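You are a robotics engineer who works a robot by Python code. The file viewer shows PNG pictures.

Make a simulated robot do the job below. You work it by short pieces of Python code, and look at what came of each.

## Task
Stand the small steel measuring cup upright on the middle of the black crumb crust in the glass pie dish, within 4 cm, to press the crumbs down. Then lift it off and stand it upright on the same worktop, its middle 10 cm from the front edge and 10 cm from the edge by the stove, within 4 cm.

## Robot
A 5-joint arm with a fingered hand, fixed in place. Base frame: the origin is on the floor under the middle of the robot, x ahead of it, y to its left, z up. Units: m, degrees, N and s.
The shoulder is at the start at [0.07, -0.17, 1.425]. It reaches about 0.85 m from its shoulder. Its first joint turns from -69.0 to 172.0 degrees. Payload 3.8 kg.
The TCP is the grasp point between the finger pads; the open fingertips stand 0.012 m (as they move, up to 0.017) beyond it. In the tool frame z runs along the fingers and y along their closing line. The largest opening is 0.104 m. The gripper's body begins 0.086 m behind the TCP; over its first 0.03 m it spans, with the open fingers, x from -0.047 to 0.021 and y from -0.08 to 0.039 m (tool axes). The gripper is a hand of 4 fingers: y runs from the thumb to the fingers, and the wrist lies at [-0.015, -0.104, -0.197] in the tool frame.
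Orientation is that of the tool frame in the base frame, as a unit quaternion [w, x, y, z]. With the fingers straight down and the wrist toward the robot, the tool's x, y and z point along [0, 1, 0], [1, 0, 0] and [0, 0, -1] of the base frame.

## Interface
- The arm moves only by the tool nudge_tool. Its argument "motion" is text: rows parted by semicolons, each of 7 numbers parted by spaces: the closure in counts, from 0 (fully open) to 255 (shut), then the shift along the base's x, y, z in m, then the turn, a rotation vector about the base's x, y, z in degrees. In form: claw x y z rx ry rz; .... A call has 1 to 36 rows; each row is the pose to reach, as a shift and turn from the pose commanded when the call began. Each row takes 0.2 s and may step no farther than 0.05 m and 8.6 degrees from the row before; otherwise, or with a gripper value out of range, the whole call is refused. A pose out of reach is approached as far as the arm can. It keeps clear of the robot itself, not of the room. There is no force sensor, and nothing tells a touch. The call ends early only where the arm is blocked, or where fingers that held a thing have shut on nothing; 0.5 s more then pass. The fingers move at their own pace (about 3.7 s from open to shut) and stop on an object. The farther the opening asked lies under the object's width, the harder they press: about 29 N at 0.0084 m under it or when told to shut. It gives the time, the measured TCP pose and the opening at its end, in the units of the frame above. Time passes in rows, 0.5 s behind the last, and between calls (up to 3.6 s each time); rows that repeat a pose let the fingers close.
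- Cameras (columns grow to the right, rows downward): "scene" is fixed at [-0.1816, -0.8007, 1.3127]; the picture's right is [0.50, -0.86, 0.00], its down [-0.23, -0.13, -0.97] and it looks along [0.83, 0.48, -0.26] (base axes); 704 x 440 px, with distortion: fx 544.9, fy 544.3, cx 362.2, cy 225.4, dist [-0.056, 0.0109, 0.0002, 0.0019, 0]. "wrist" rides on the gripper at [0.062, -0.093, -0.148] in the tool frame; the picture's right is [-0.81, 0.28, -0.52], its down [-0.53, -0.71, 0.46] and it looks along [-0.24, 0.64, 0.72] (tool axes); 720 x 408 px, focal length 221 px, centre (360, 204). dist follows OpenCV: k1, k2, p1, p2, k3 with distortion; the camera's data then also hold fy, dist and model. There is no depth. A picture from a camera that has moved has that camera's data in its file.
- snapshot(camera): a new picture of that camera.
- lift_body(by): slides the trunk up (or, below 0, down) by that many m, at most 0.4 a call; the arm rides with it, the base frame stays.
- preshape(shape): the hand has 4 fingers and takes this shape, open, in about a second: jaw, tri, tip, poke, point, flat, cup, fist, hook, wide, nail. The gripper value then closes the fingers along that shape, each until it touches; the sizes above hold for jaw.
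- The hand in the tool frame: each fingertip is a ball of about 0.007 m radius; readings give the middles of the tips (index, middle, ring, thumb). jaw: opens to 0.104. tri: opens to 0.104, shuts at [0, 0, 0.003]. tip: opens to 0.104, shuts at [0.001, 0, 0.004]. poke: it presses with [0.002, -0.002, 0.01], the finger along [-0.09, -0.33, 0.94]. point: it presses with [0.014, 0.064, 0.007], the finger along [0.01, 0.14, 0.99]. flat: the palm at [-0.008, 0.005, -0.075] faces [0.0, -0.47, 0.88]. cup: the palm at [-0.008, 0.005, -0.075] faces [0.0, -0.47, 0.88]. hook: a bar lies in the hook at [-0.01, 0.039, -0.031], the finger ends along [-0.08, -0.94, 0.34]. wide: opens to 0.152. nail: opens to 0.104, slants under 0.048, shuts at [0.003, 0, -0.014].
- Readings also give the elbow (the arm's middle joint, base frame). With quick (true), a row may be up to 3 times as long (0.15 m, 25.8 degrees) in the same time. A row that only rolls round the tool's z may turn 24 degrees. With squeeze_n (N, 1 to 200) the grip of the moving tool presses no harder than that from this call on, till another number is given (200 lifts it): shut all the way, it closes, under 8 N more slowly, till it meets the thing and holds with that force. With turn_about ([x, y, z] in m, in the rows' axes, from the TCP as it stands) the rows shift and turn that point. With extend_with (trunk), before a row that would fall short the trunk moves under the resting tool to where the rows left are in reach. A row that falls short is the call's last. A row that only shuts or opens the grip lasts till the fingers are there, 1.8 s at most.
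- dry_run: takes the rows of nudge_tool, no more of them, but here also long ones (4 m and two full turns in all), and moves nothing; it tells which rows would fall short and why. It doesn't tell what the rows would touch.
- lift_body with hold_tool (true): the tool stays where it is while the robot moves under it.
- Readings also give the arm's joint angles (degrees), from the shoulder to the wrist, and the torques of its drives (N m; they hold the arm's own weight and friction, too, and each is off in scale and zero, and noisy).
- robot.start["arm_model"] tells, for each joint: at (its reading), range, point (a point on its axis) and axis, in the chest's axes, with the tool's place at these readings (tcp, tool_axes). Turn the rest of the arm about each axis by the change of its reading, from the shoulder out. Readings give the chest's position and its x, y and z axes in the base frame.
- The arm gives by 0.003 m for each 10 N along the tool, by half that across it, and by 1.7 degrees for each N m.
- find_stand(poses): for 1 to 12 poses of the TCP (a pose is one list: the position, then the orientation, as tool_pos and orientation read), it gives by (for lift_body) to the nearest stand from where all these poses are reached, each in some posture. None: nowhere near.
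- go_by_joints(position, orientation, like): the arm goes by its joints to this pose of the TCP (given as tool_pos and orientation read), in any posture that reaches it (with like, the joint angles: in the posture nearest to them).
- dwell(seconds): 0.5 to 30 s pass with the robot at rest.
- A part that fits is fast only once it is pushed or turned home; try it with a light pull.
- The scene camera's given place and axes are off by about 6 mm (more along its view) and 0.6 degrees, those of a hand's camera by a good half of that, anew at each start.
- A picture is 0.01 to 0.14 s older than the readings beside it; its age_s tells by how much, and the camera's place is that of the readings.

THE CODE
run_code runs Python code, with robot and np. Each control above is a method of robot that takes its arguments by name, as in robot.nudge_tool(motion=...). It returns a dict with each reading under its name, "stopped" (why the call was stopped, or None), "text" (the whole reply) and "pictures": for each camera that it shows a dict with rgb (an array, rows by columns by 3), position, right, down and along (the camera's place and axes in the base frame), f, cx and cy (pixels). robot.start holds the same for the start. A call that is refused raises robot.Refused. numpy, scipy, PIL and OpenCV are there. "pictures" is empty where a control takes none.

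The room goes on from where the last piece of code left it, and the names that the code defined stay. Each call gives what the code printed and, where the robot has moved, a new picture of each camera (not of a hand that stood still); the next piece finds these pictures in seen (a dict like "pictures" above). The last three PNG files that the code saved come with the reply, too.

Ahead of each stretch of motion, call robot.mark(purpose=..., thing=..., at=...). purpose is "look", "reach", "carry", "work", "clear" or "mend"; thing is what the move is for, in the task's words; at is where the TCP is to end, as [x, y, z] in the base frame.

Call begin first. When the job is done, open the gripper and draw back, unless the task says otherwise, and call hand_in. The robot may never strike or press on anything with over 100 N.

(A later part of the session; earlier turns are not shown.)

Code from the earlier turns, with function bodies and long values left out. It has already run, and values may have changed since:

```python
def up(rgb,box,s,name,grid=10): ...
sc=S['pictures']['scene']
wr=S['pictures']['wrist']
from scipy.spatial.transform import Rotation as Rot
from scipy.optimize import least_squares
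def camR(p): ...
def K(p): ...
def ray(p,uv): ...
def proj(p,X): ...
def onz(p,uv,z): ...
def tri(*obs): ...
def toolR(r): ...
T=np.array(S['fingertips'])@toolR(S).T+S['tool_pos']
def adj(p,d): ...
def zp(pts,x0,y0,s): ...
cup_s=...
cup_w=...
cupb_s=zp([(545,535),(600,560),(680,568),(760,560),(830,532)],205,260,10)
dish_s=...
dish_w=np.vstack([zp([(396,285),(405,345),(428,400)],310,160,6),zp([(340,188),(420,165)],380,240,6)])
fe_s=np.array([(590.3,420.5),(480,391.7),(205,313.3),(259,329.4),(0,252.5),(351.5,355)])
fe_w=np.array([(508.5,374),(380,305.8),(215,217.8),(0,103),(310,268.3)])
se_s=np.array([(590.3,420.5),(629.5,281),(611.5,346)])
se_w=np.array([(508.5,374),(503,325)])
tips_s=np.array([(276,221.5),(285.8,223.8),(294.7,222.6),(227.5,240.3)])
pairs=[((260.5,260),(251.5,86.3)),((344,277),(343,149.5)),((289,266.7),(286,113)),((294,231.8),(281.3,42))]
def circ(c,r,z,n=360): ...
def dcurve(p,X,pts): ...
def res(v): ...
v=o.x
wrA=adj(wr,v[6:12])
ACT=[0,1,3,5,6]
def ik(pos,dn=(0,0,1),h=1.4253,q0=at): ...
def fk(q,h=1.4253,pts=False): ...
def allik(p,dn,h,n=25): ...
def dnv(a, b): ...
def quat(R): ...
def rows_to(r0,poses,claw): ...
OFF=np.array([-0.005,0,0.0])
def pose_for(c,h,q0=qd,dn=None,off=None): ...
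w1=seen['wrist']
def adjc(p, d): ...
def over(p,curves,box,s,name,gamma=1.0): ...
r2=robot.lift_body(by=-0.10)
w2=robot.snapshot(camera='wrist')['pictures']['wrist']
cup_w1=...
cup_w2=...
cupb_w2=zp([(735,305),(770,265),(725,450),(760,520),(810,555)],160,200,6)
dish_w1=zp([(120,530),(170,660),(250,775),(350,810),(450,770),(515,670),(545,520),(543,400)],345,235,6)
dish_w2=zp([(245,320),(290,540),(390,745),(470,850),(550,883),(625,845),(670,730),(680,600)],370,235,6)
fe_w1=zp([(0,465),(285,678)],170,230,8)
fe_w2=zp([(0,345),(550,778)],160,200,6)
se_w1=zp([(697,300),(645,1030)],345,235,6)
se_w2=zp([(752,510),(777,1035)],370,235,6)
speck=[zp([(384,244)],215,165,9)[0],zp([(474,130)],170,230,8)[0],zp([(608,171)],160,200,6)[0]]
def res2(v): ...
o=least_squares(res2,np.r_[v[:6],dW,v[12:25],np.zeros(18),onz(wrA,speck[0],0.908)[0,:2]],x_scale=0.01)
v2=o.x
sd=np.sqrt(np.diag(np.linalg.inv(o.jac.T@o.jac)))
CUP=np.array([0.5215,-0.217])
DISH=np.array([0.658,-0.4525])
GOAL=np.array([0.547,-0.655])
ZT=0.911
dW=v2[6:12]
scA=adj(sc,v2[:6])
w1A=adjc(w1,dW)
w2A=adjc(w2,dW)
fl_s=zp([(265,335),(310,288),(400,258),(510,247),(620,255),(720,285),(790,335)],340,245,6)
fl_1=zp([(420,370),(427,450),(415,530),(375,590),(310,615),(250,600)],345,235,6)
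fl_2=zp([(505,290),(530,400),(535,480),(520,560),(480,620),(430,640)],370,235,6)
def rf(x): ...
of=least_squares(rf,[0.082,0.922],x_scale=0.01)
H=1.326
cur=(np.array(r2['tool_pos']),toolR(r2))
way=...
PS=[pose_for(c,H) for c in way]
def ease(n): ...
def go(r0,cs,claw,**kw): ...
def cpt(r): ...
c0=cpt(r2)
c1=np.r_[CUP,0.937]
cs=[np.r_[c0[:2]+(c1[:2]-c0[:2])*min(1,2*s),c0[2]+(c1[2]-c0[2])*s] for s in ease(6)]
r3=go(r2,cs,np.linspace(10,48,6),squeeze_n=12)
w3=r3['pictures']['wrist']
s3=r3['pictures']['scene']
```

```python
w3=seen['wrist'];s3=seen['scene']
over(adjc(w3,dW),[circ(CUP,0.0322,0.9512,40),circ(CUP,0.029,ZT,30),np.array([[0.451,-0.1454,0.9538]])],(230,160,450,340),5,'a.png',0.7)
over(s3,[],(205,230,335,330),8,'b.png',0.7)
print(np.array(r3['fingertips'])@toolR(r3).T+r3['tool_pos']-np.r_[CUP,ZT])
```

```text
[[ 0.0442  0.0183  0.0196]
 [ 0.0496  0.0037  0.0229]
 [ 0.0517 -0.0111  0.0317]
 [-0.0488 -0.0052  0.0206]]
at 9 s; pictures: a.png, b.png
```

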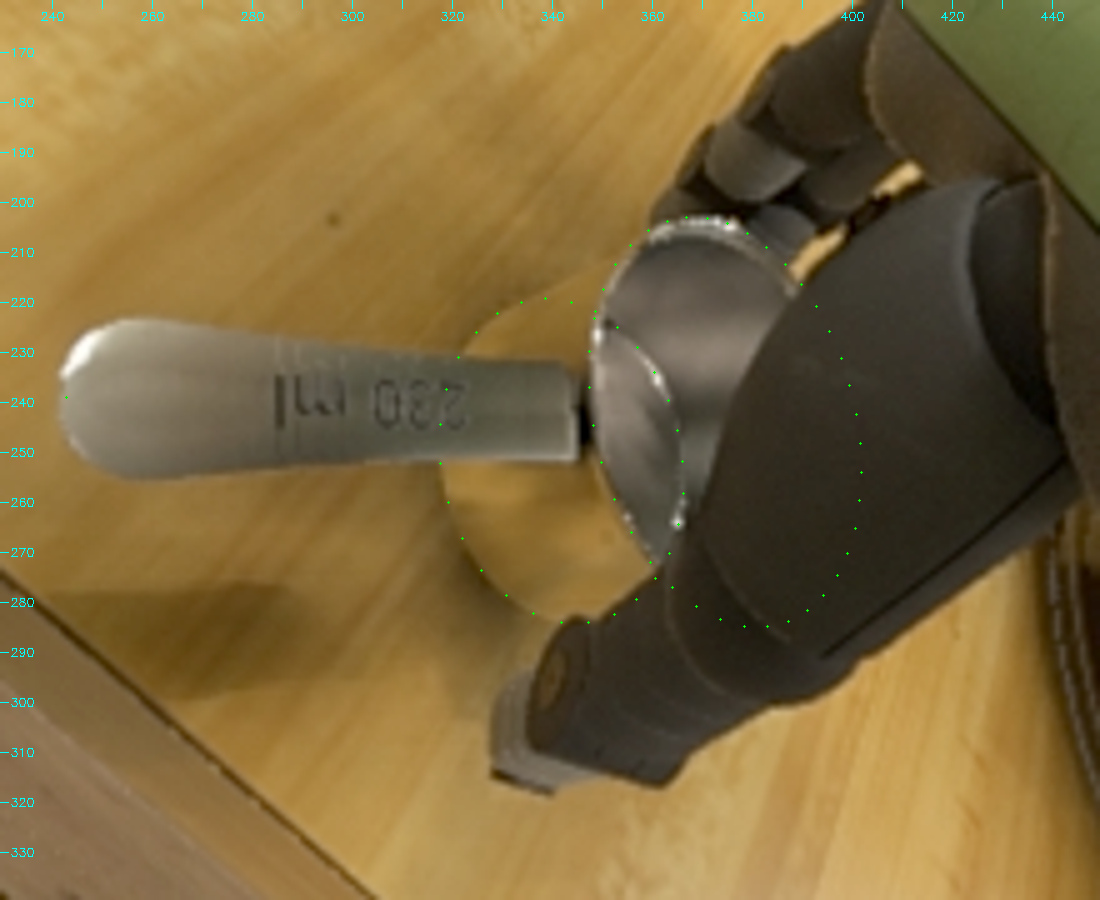

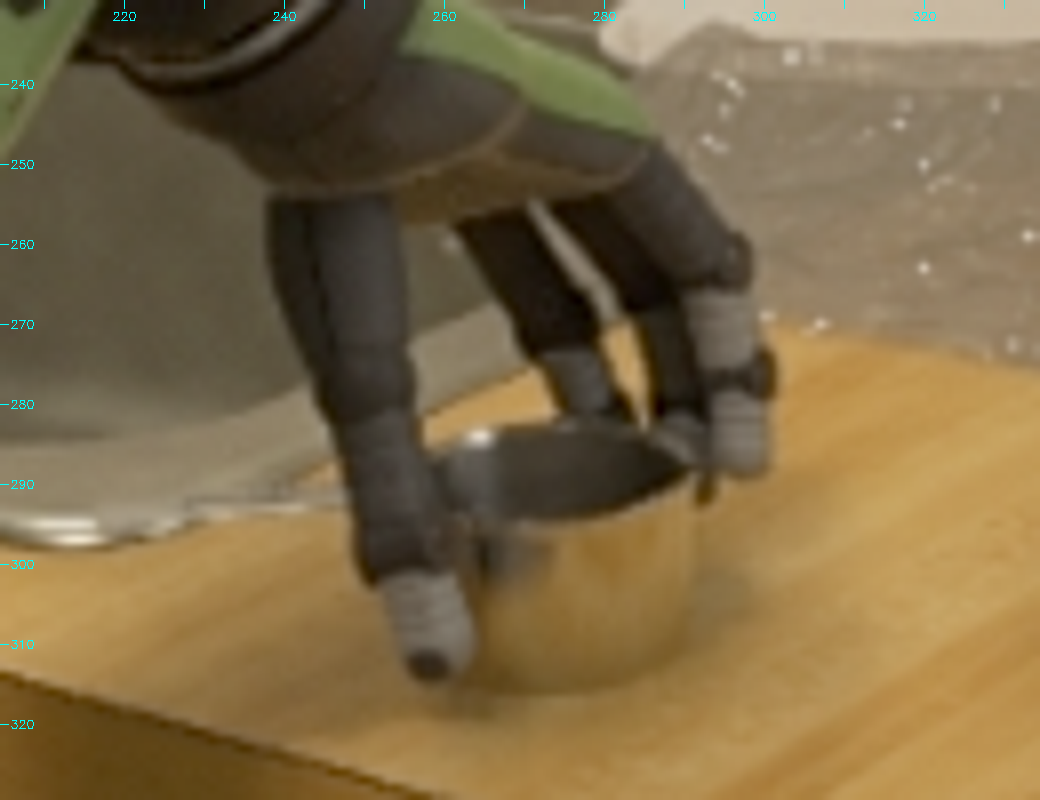

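```python
robot.mark(purpose="reach",thing="small steel measuring cup",at=[float(x) for x in r3['tool_pos']])
r4=robot.nudge_tool(motion="255 0 0 0 0 0 0",squeeze_n=12);print(r4['text'],r4['stopped'])
def snap(): return robot.snapshot(camera='wrist')['pictures']['wrist'],robot.snapshot(camera='scene')['pictures']['scene']
w4,s4=snap()
over(adjc(w4,dW),[circ(CUP,0.0322,0.9512,40),circ(CUP,0.029,ZT,30),np.array([[0.451,-0.1454,0.9538]])],(230,160,450,340),5,'a.png',0.7)
over(adj(s4,v2[:6]),[circ(CUP,0.0322,0.9512,30),circ(CUP,0.029,ZT,30)],(205,230,335,330),8,'b.png',0.7)
print(np.array(r4['fingertips'])@toolR(r4).T+r4['tool_pos']-np.r_[CUP,ZT])
```

```text
t: 11.3
tool_pos: [0.5195, -0.2121, 0.9356]
orientation: [0.099, 0.631, 0.764, -0.086]
finger_gap: 0.052
shape: jaw
fingertips: [[0.0055, 0.0322, 0.0038], [-0.0113, 0.0331, 0.0036], [-0.0268, 0.0279, -0.0002], [-0.0001, -0.0371, 0.0032]]
joint angles: [10.2, 6.0, 0.0, 113.3, 0.0, -84.8, -14.9]
joint torques: [8.75, 1.23, -0.07, 5.53, 0.05, 0.78, 0.05]
elbow: [0.1596, -0.2065, 0.9989]
joints allow a turn about the tool's z of: [0.0, 0.0]
trunk travel left (down, up): [-0.778, 0.162]
chest position: [-0.0001, 0.0009, 1.3259]
chest axes: [[1.0, 0.0, -0.0001], [0.0, 1.0, 0.0002], [0.0001, -0.0002, 1.0]] None
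[[ 0.0288  0.0152  0.0193]
 [ 0.0327 -0.0005  0.0238]
 [ 0.0303 -0.0152  0.0316]
 [-0.0383 -0.003   0.0218]]
at 11 s; pictures: scene, wrist, a.png, b.png
```

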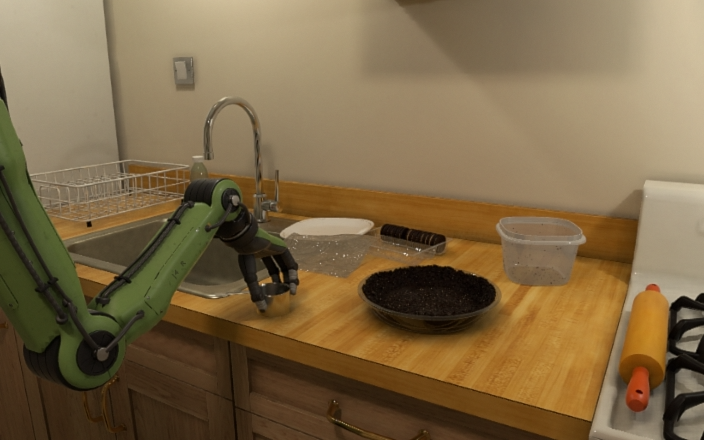

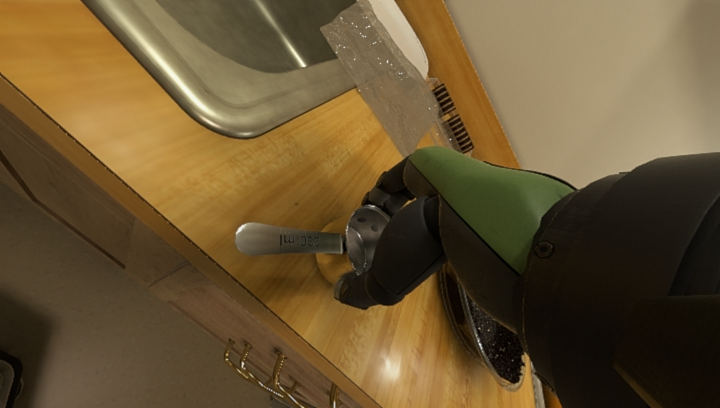

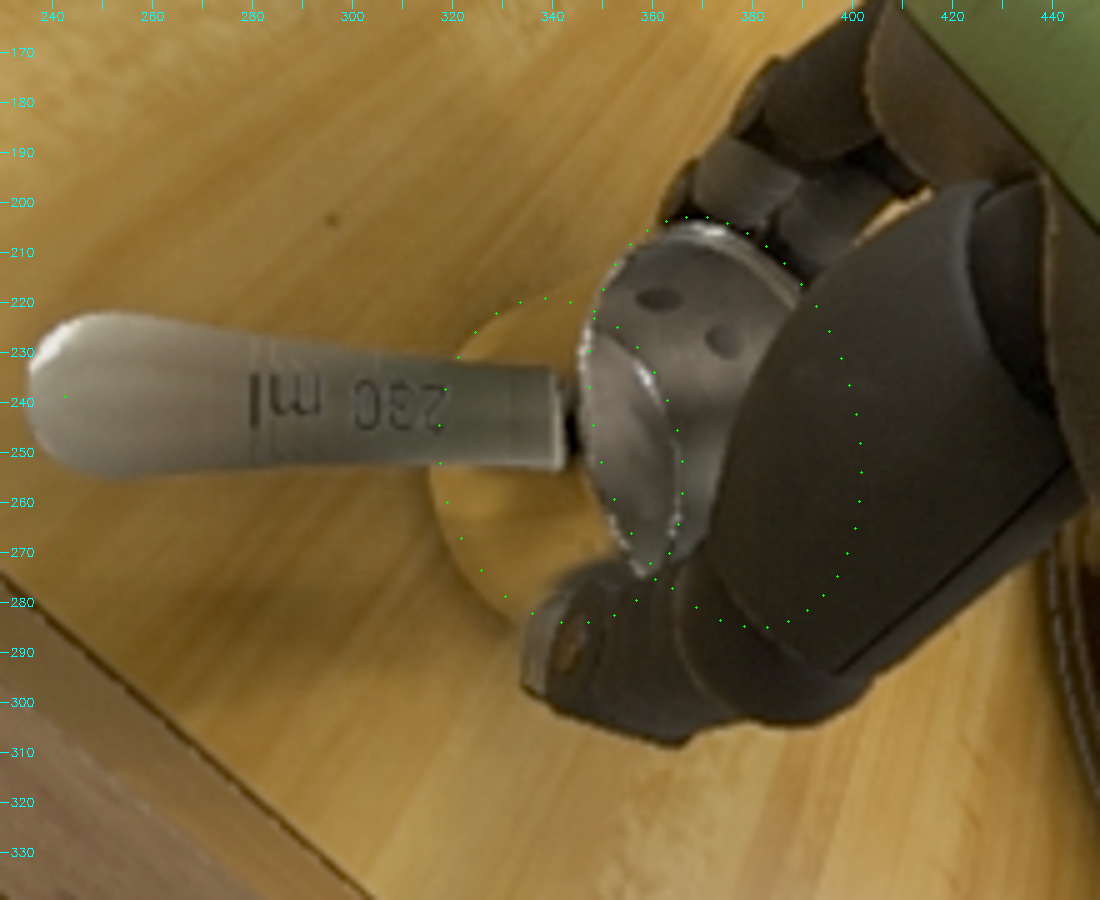

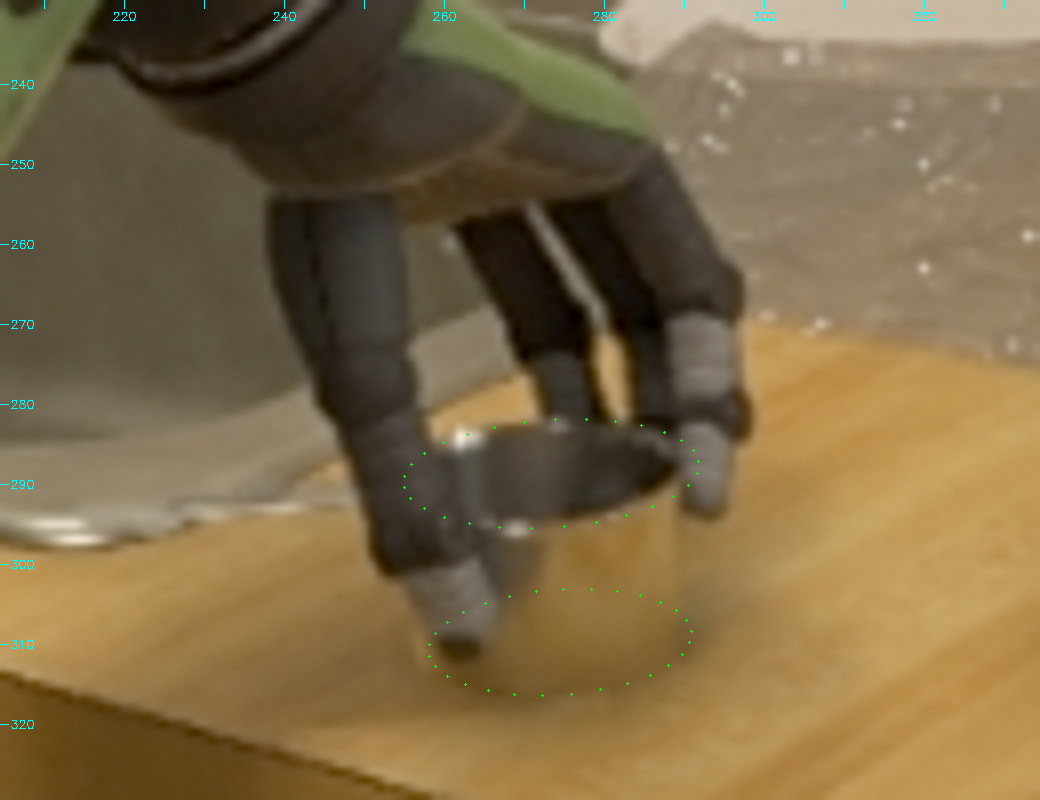

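```python
OFF=np.array([-0.0035,-0.001,0.0])
HB=cpt(r4)[2]-ZT;print('grip point over cup bottom',HB)
from scipy.special import comb
def bez(P,n):
    P=np.array(P);m=len(P)-1;t=np.linspace(0,1,400)
    C=sum(comb(m,i)*(t**i*(1-t)**(m-i))[:,None]*P[i] for i in range(m+1))
    L=np.r_[0,np.cumsum(np.linalg.norm(np.diff(C,axis=0),axis=1))]
    s=np.arange(1,n+1)/n;s=0.25*s+0.75*(3*s**2-2*s**3)
    return np.array([np.interp(s*L[-1],L,C[:,k]) for k in range(3)]).T
c0=cpt(r4)
cs=bez([c0,np.r_[c0[:2],1.05],np.r_[DISH,1.06],np.r_[DISH,0.95+HB]],15);print(cs)
robot.mark(purpose="carry",thing="small steel measuring cup",at=[0.659,-0.449,0.95])
r5=go(r4,cs,255)
w5,s5=snap()
def cupcurves(r):
    R=toolR(r)@toolR(r4).T;c=cpt(r)
    return [(circ((0,0),0.0322,0.0402-HB,40))@R.T+c,(circ((0,0),0.029,-HB,30))@R.T+c]
over(adjc(w5,dW),cupcurves(r5)+[circ(DISH,0.1255,0.949,60),circ(DISH,0.0784,0.925,50)],(180,100,480,408),4,'a.png',0.55)
over(adj(s5,v2[:6]),cupcurves(r5),(340,200,520,345),6,'b.png',0.6)
```

```text
grip point over cup bottom 0.025516651151989755
[[ 0.5195 -0.2161  0.9455]
 [ 0.5213 -0.2193  0.96  ]
 [ 0.5263 -0.2278  0.9774]
 [ 0.5349 -0.2425  0.9944]
 [ 0.5467 -0.2626  1.0087]
 [ 0.5606 -0.2864  1.0195]
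 [ 0.5759 -0.3124  1.0269]
 [ 0.5917 -0.3393  1.0307]
 [ 0.6074 -0.3661  1.0311]
 [ 0.6223 -0.3915  1.0281]
 [ 0.6357 -0.4144  1.0215]
 [ 0.6467 -0.4332  1.0112]
 [ 0.6542 -0.446   0.9978]
 [ 0.6575 -0.4516  0.9844]
 [ 0.658  -0.4525  0.9755]]
t: 14.7
tool_pos: [0.6626, -0.4509, 0.9739]
orientation: [0.074, 0.817, 0.563, -0.107]
finger_gap: 0.0518
shape: jaw
fingertips: [[0.0055, 0.0322, 0.0038], [-0.0111, 0.0313, 0.0042], [-0.0273, 0.0259, -0.0002], [-0.0001, -0.0371, 0.0032]]
joint angles: [43.4, 24.4, 0.0, 60.0, 0.0, -70.1, 4.3]
joint torques: [14.83, 5.2, 0.18, 6.33, 0.04, 0.7, 0.08]
elbow: [0.3033, -0.3087, 1.1201]
joints allow a turn about the tool's z of: [0.0, 0.0]
trunk travel left (down, up): [-0.778, 0.162]
chest position: [-0.0001, 0.0007, 1.3259]
chest axes: [[1.0, 0.0, -0.0001], [0.0, 1.0, 0.0003], [0.0001, -0.0003, 1.0]] 
stopped None
err [ 0.0025 -0.0012 -0.0007] [ 0.0473 -0.0446 -0.0155]
at 15 s; pictures: scene, wrist, a.png, b.png
```

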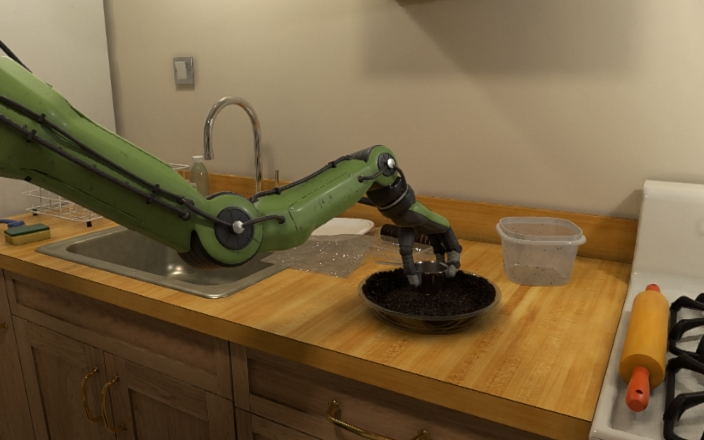

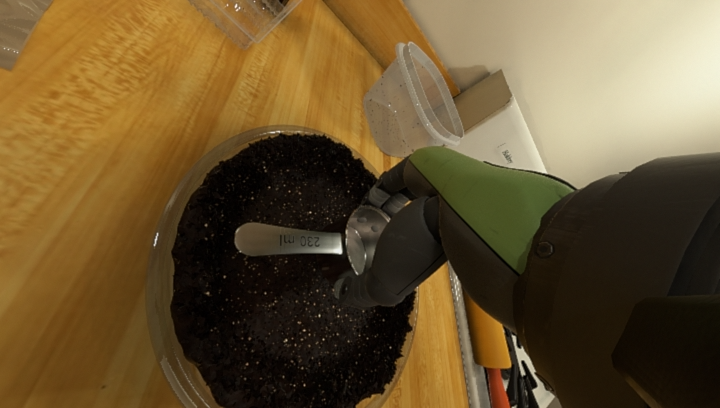

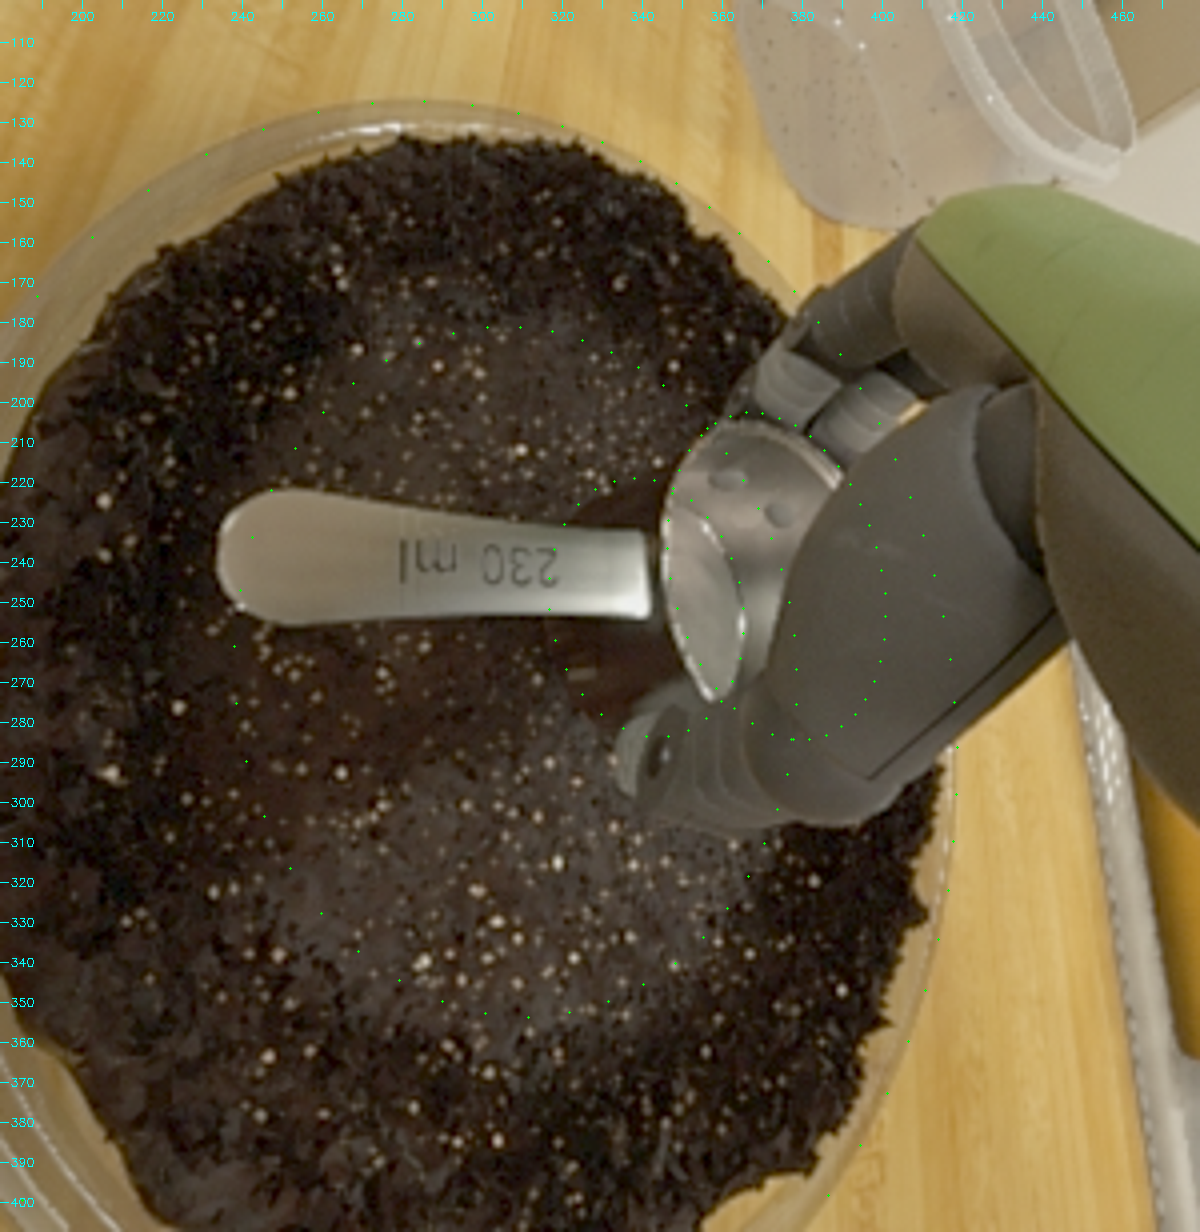

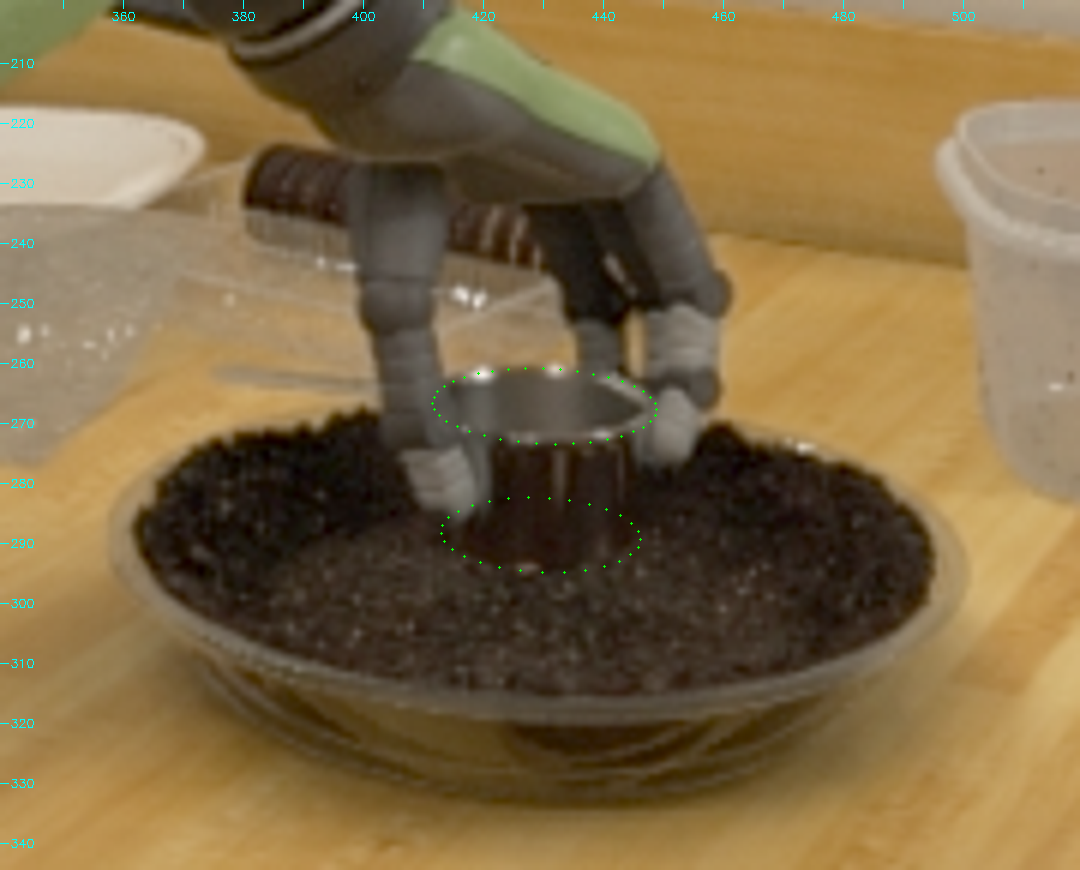

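```python
c0=cpt(r5);c1=np.r_[DISH,0.9225+HB]
cs=[c0+(c1-c0)*s for s in (0.2,0.45,0.65,0.8,0.91,1.0)]
cs=[np.r_[DISH if i>0 else c[:2],c[2]] for i,c in enumerate(cs)]
robot.mark(purpose="work",thing="black crumb crust",at=[0.66,-0.4497,0.947])
r6=go(r5,cs,255)
w6,s6=snap()
print('bottom z',cpt(r6)[2]-HB)
over(adjc(w6,dW),cupcurves(r6)+[circ(DISH,0.1255,0.949,60)],(180,100,480,408),4,'a.png',0.55)
over(adj(s6,v2[:6]),cupcurves(r6),(340,200,520,345),6,'b.png',0.6)
from scipy.ndimage import map_coordinates,gaussian_filter
def sweep(pa,pb,zs):
    A=adjc(pa,dW);B=adjc(pb,dW)
    def g(p):
        x=np.sqrt(p['rgb'].astype(float).mean(2));return gaussian_filter(x,0.6)-gaussian_filter(x,3)
    ga,gb=g(pa),g(pb)
    for name,box in (('front',(275,290,325,340)),('left',(245,262,305,290)),('far',(275,188,330,214))):
        U=np.array([(x,y) for x in range(box[0],box[2]) for y in range(box[1],box[3])],float)
        a=map_coordinates(ga,U[:,::-1].T,order=1);sc_=[]
        for z in zs:
            V=proj(B,onz(A,U,z));sc_.append(np.corrcoef(a,map_coordinates(gb,V[:,::-1].T,order=1))[0,1])
        print(name,round(zs[int(np.argmax(sc_))],4),round(max(sc_),2))
sweep(w5,w6,np.arange(0.90,0.945,0.0005))
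```

```text
t: 16.2
tool_pos: [0.6581, -0.4485, 0.9456]
orientation: [0.073, 0.814, 0.567, -0.106]
finger_gap: 0.0518
shape: jaw
fingertips: [[0.0055, 0.0322, 0.0038], [-0.0111, 0.0313, 0.0042], [-0.0273, 0.0259, -0.0002], [-0.0001, -0.0371, 0.0032]]
joint angles: [41.6, 23.9, 0.0, 57.8, 0.0, -66.1, 4.7]
joint torques: [14.9, 5.29, -0.05, 5.96, 0.06, 0.73, 0.09]
elbow: [0.3005, -0.3092, 1.1135]
joints allow a turn about the tool's z of: [0.0, 0.0]
trunk travel left (down, up): [-0.778, 0.162]
chest position: [-0.0, 0.0007, 1.3259]
chest axes: [[1.0, 0.0, -0.0001], [0.0, 1.0, 0.0003], [0.0001, -0.0003, 1.0]] 
stopped None
err [-0.002   0.0012 -0.0015] [ 0.2291 -0.0011 -0.2906]
bottom z 0.920977852420688
front 0.931 0.37
left 0.9285 0.13
far 0.922 0.26
at 16 s; pictures: scene, wrist, a.png, b.png
```

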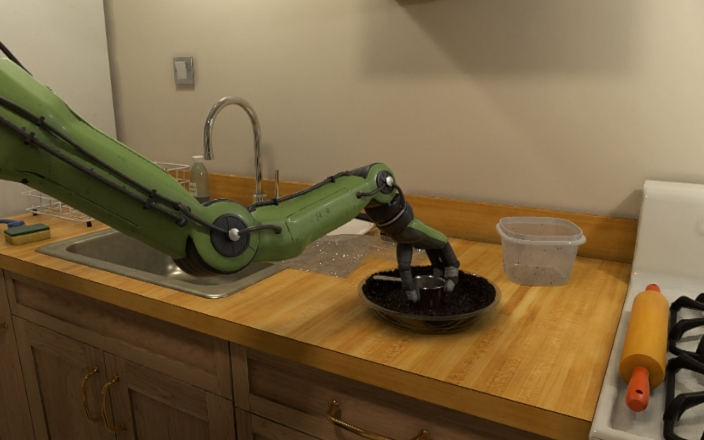

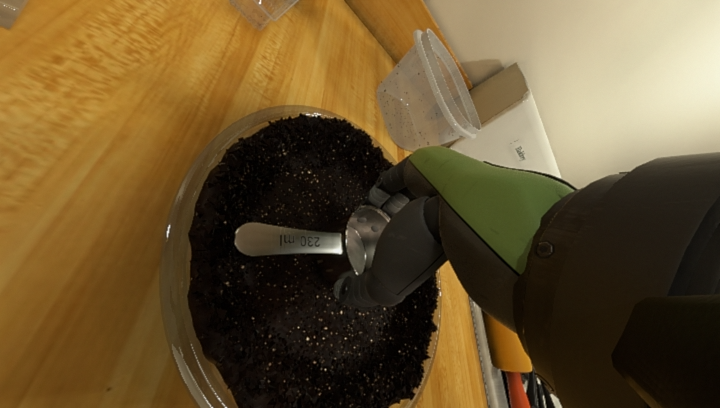

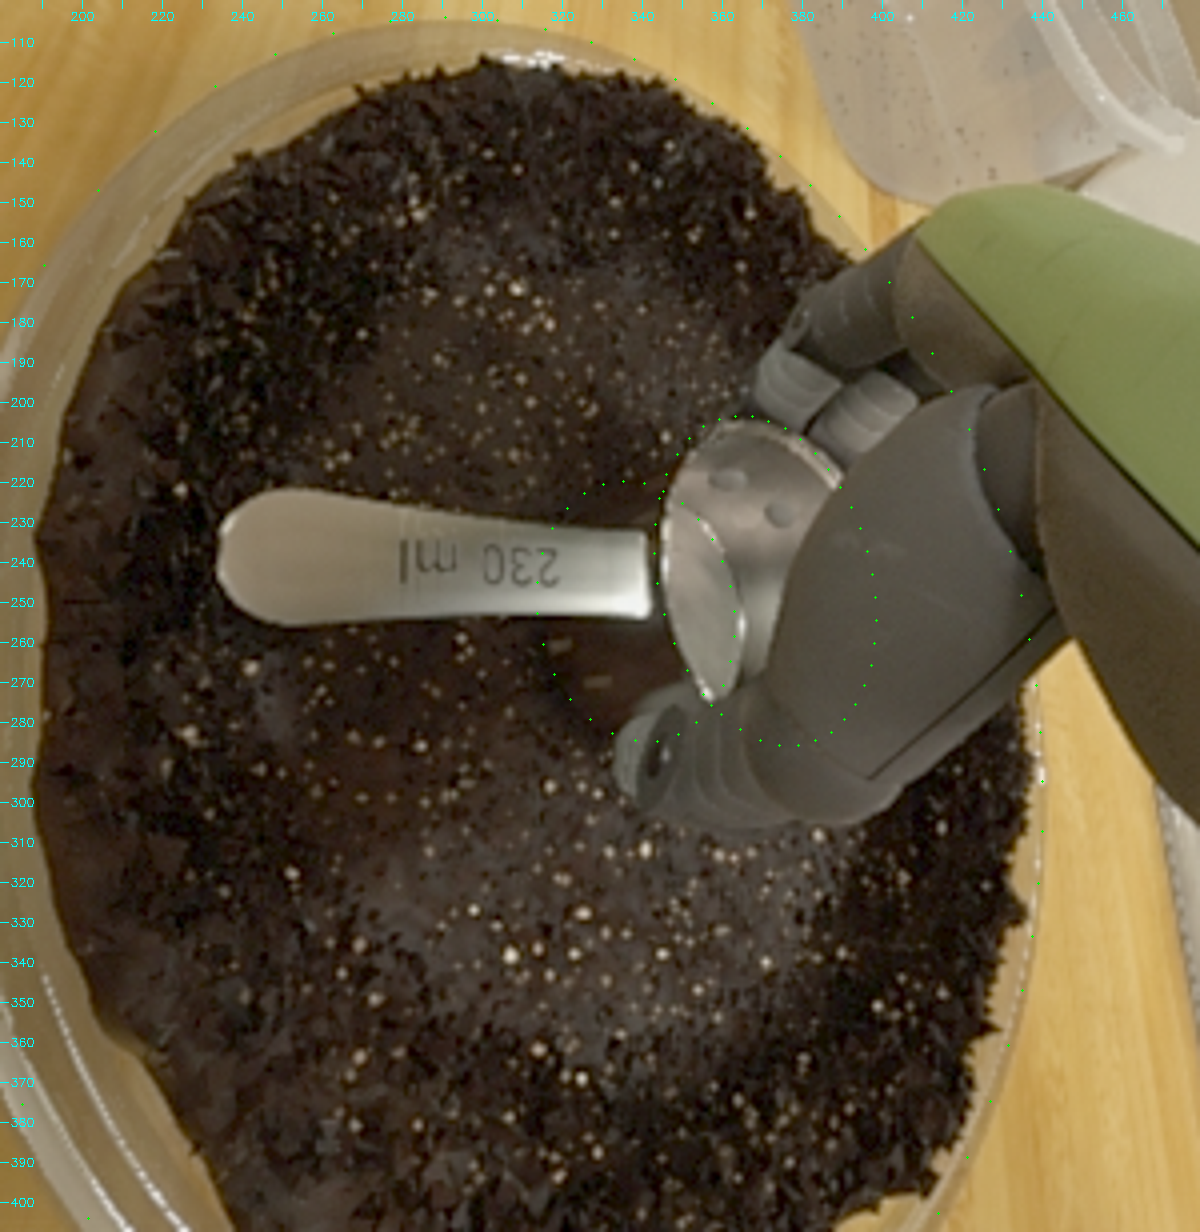

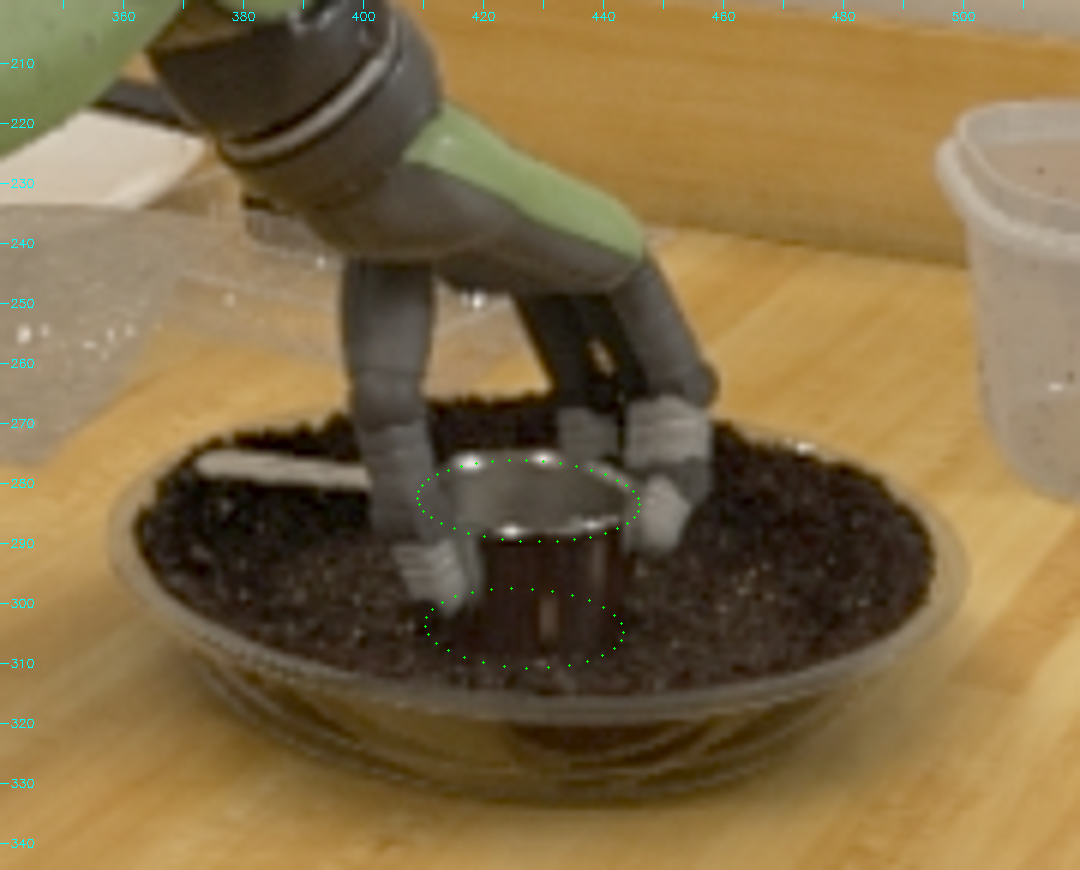

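```python
def down_rows(r0,dzs,claw):
    h=r0['chest position'][2];c=cpt(r0);P0=pose_for(c,h)
    return rows_to(P0[:2],[pose_for(c+[0,0,d],h)[:2] for d in dzs],claw)
robot.mark(purpose="work",thing="black crumb crust",at=[0.659,-0.449,0.943])
r7=robot.nudge_tool(motion=down_rows(r6,[-0.002,-0.004],255));print(r7['text'],r7['stopped'])
w7,s7=snap()
print('bottom z',cpt(r7)[2]-HB)
over(adjc(w7,dW),cupcurves(r7),(180,100,480,408),4,'a.png',0.55)
over(adj(s7,v2[:6]),cupcurves(r7),(340,200,520,345),6,'b.png',0.6)
```

```text
t: 16.9
tool_pos: [0.6593, -0.4503, 0.9466]
orientation: [0.076, 0.812, 0.569, -0.106]
finger_gap: 0.0511
shape: jaw
fingertips: [[0.0052, 0.033, 0.0041], [-0.0111, 0.0313, 0.0042], [-0.0273, 0.0259, -0.0002], [0.0012, -0.0359, 0.0032]]
joint angles: [41.7, 23.8, 0.0, 57.3, 0.0, -65.4, 4.3]
joint torques: [13.5, 4.34, 0.21, 4.21, 0.05, 0.48, 0.01]
elbow: [0.2984, -0.3051, 1.1117]
joints allow a turn about the tool's z of: [0.0, 0.0]
trunk travel left (down, up): [-0.778, 0.162]
chest position: [-0.0009, 0.0013, 1.326]
chest axes: [[1.0, 0.0, 0.0006], [0.0, 1.0, -0.0002], [-0.0006, 0.0002, 1.0]] None
bottom z 0.9219856592776899
at 17 s; pictures: scene, wrist, a.png, b.png
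```

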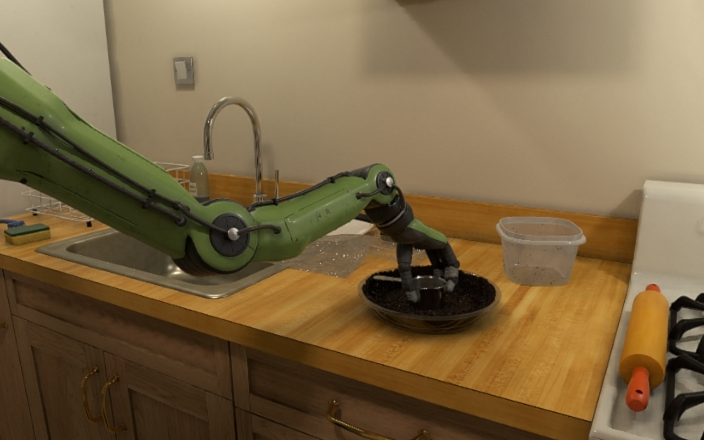

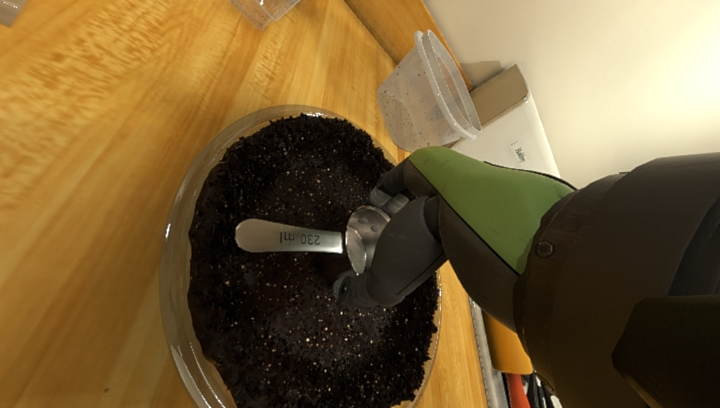

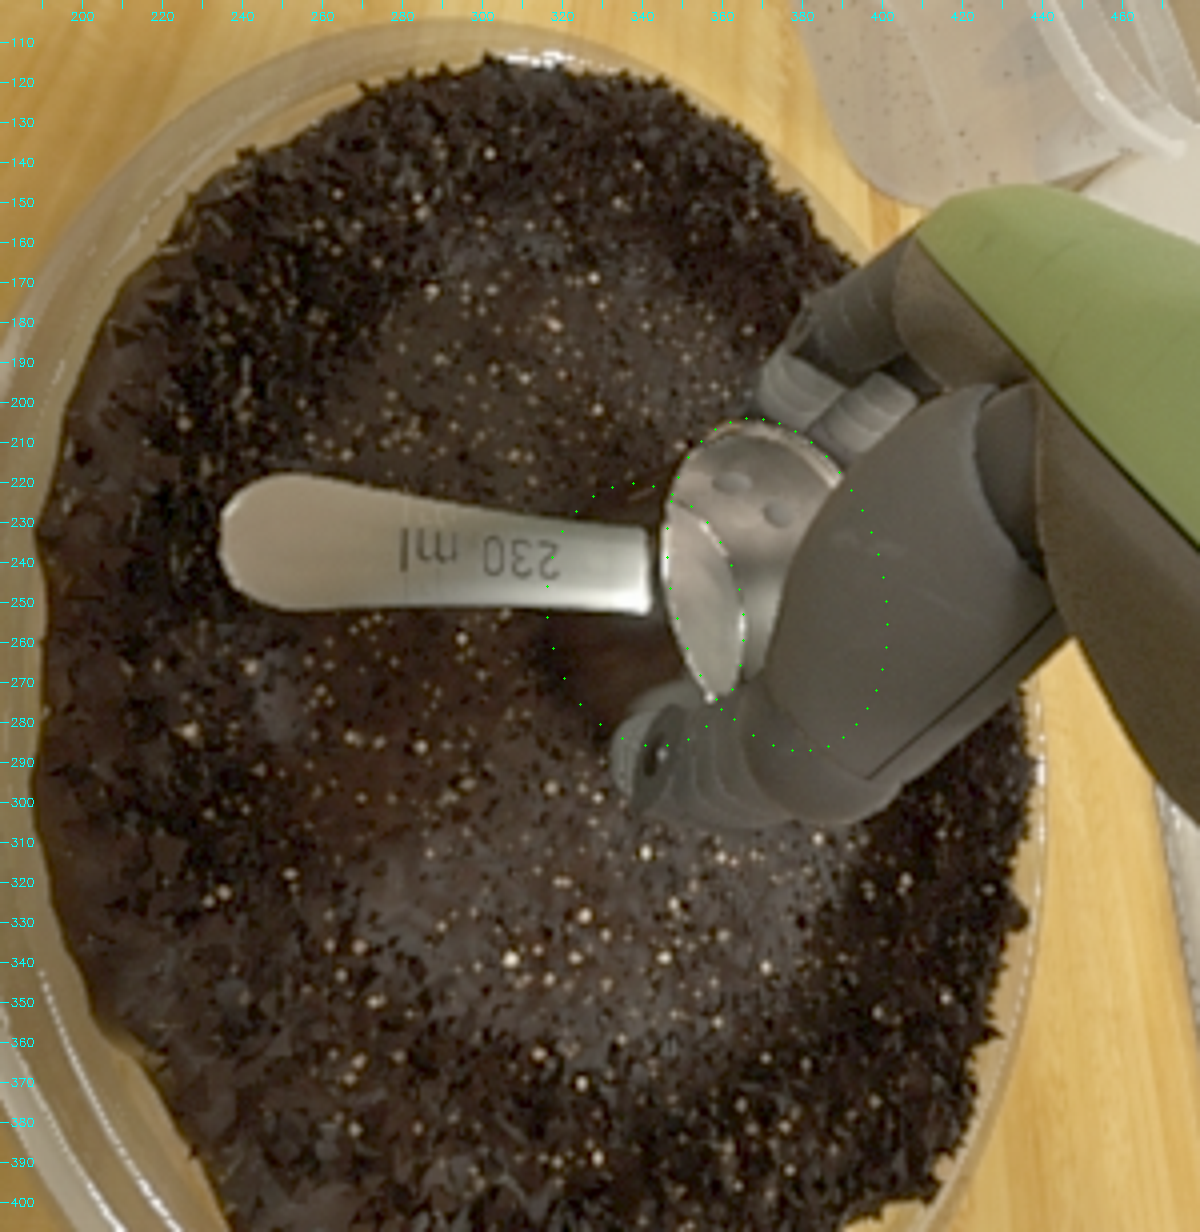

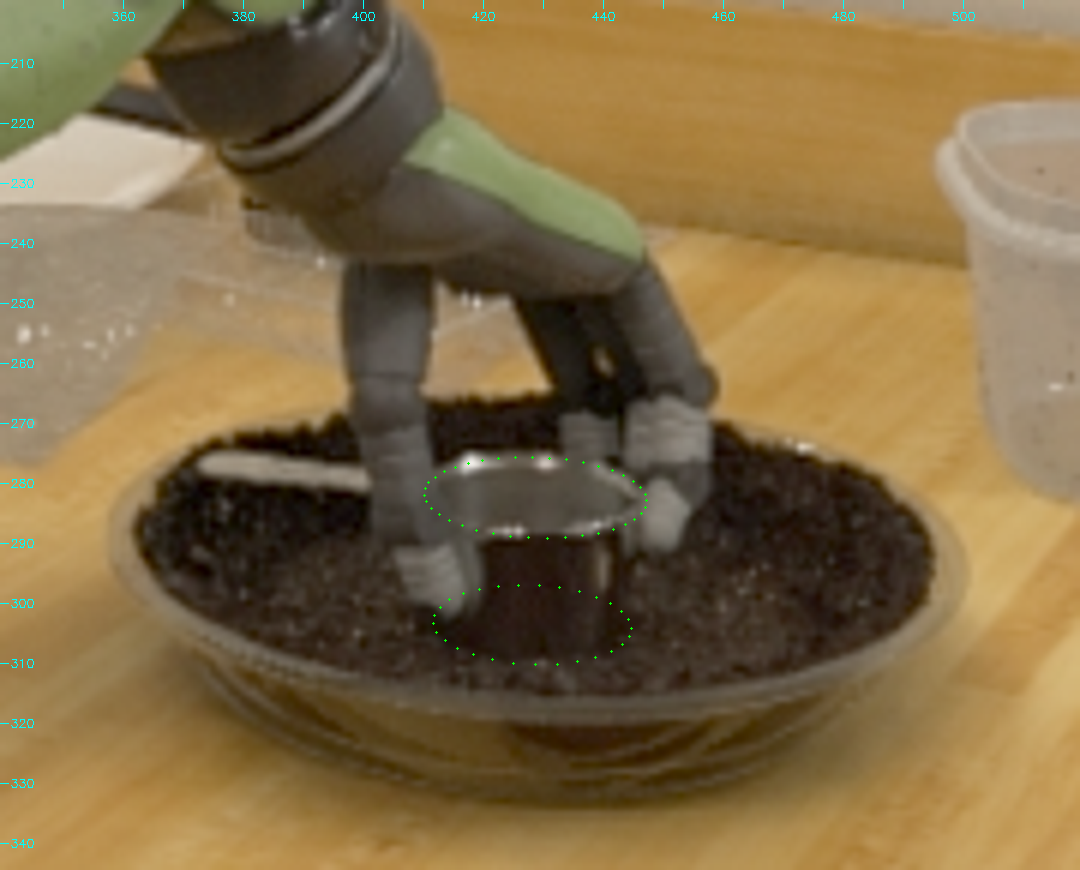

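```python
robot.mark(purpose="carry",thing="small steel measuring cup",at=[0.659,-0.450,0.947])
r8=robot.nudge_tool(motion=down_rows(r7,[0.003,0.003],[255,50]));print(r8['text'],r8['stopped'])
r8=robot.dwell(seconds=1.0)
w8,s8=snap()
over(adjc(w8,dW),cupcurves(r7),(180,100,480,408),4,'a.png',0.55)
over(adj(s8,v2[:6]),cupcurves(r7),(340,200,520,345),6,'b.png',0.6)
print(r8['text'])
```

```text
t: 18.2
tool_pos: [0.6593, -0.4505, 0.9463]
orientation: [0.076, 0.812, 0.569, -0.106]
finger_gap: 0.0847
shape: jaw
fingertips: [[0.006, 0.049, 0.004], [-0.0108, 0.0489, 0.0043], [-0.0272, 0.049, 0.0008], [0.0021, -0.0497, 0.0034]]
joint angles: [41.5, 23.9, 0.0, 57.6, 0.0, -65.5, 4.4]
joint torques: [14.96, 5.65, 0.04, 5.84, 0.09, 0.69, 0.05]
elbow: [0.2985, -0.3067, 1.1129]
joints allow a turn about the tool's z of: [0.0, 0.0]
trunk travel left (down, up): [-0.778, 0.162]
chest position: [-0.0001, 0.0008, 1.3259]
chest axes: [[1.0, 0.0, -0.0001], [0.0, 1.0, 0.0002], [0.0001, -0.0002, 1.0]] None
t: 19.2
tool_pos: [0.6594, -0.4505, 0.9464]
orientation: [0.076, 0.812, 0.569, -0.106]
finger_gap: 0.0851
shape: jaw
fingertips: [[0.006, 0.049, 0.004], [-0.0108, 0.0489, 0.0043], [-0.0272, 0.049, 0.0008], [0.0021, -0.0497, 0.0034]]
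joint angles: [41.6, 23.9, 0.0, 57.6, 0.0, -65.5, 4.4]
joint torques: [14.92, 5.53, 0.16, 5.67, 0.04, 0.7, 0.02]
elbow: [0.2985, -0.3067, 1.1129]
trunk travel left (down, up): [-0.778, 0.162]
chest position: [-0.0001, 0.0008, 1.3259]
chest axes: [[1.0, 0.0, -0.0001], [0.0, 1.0, 0.0002], [0.0001, -0.0002, 1.0]]
at 19 s; pictures: scene, wrist, a.png, b.png
```

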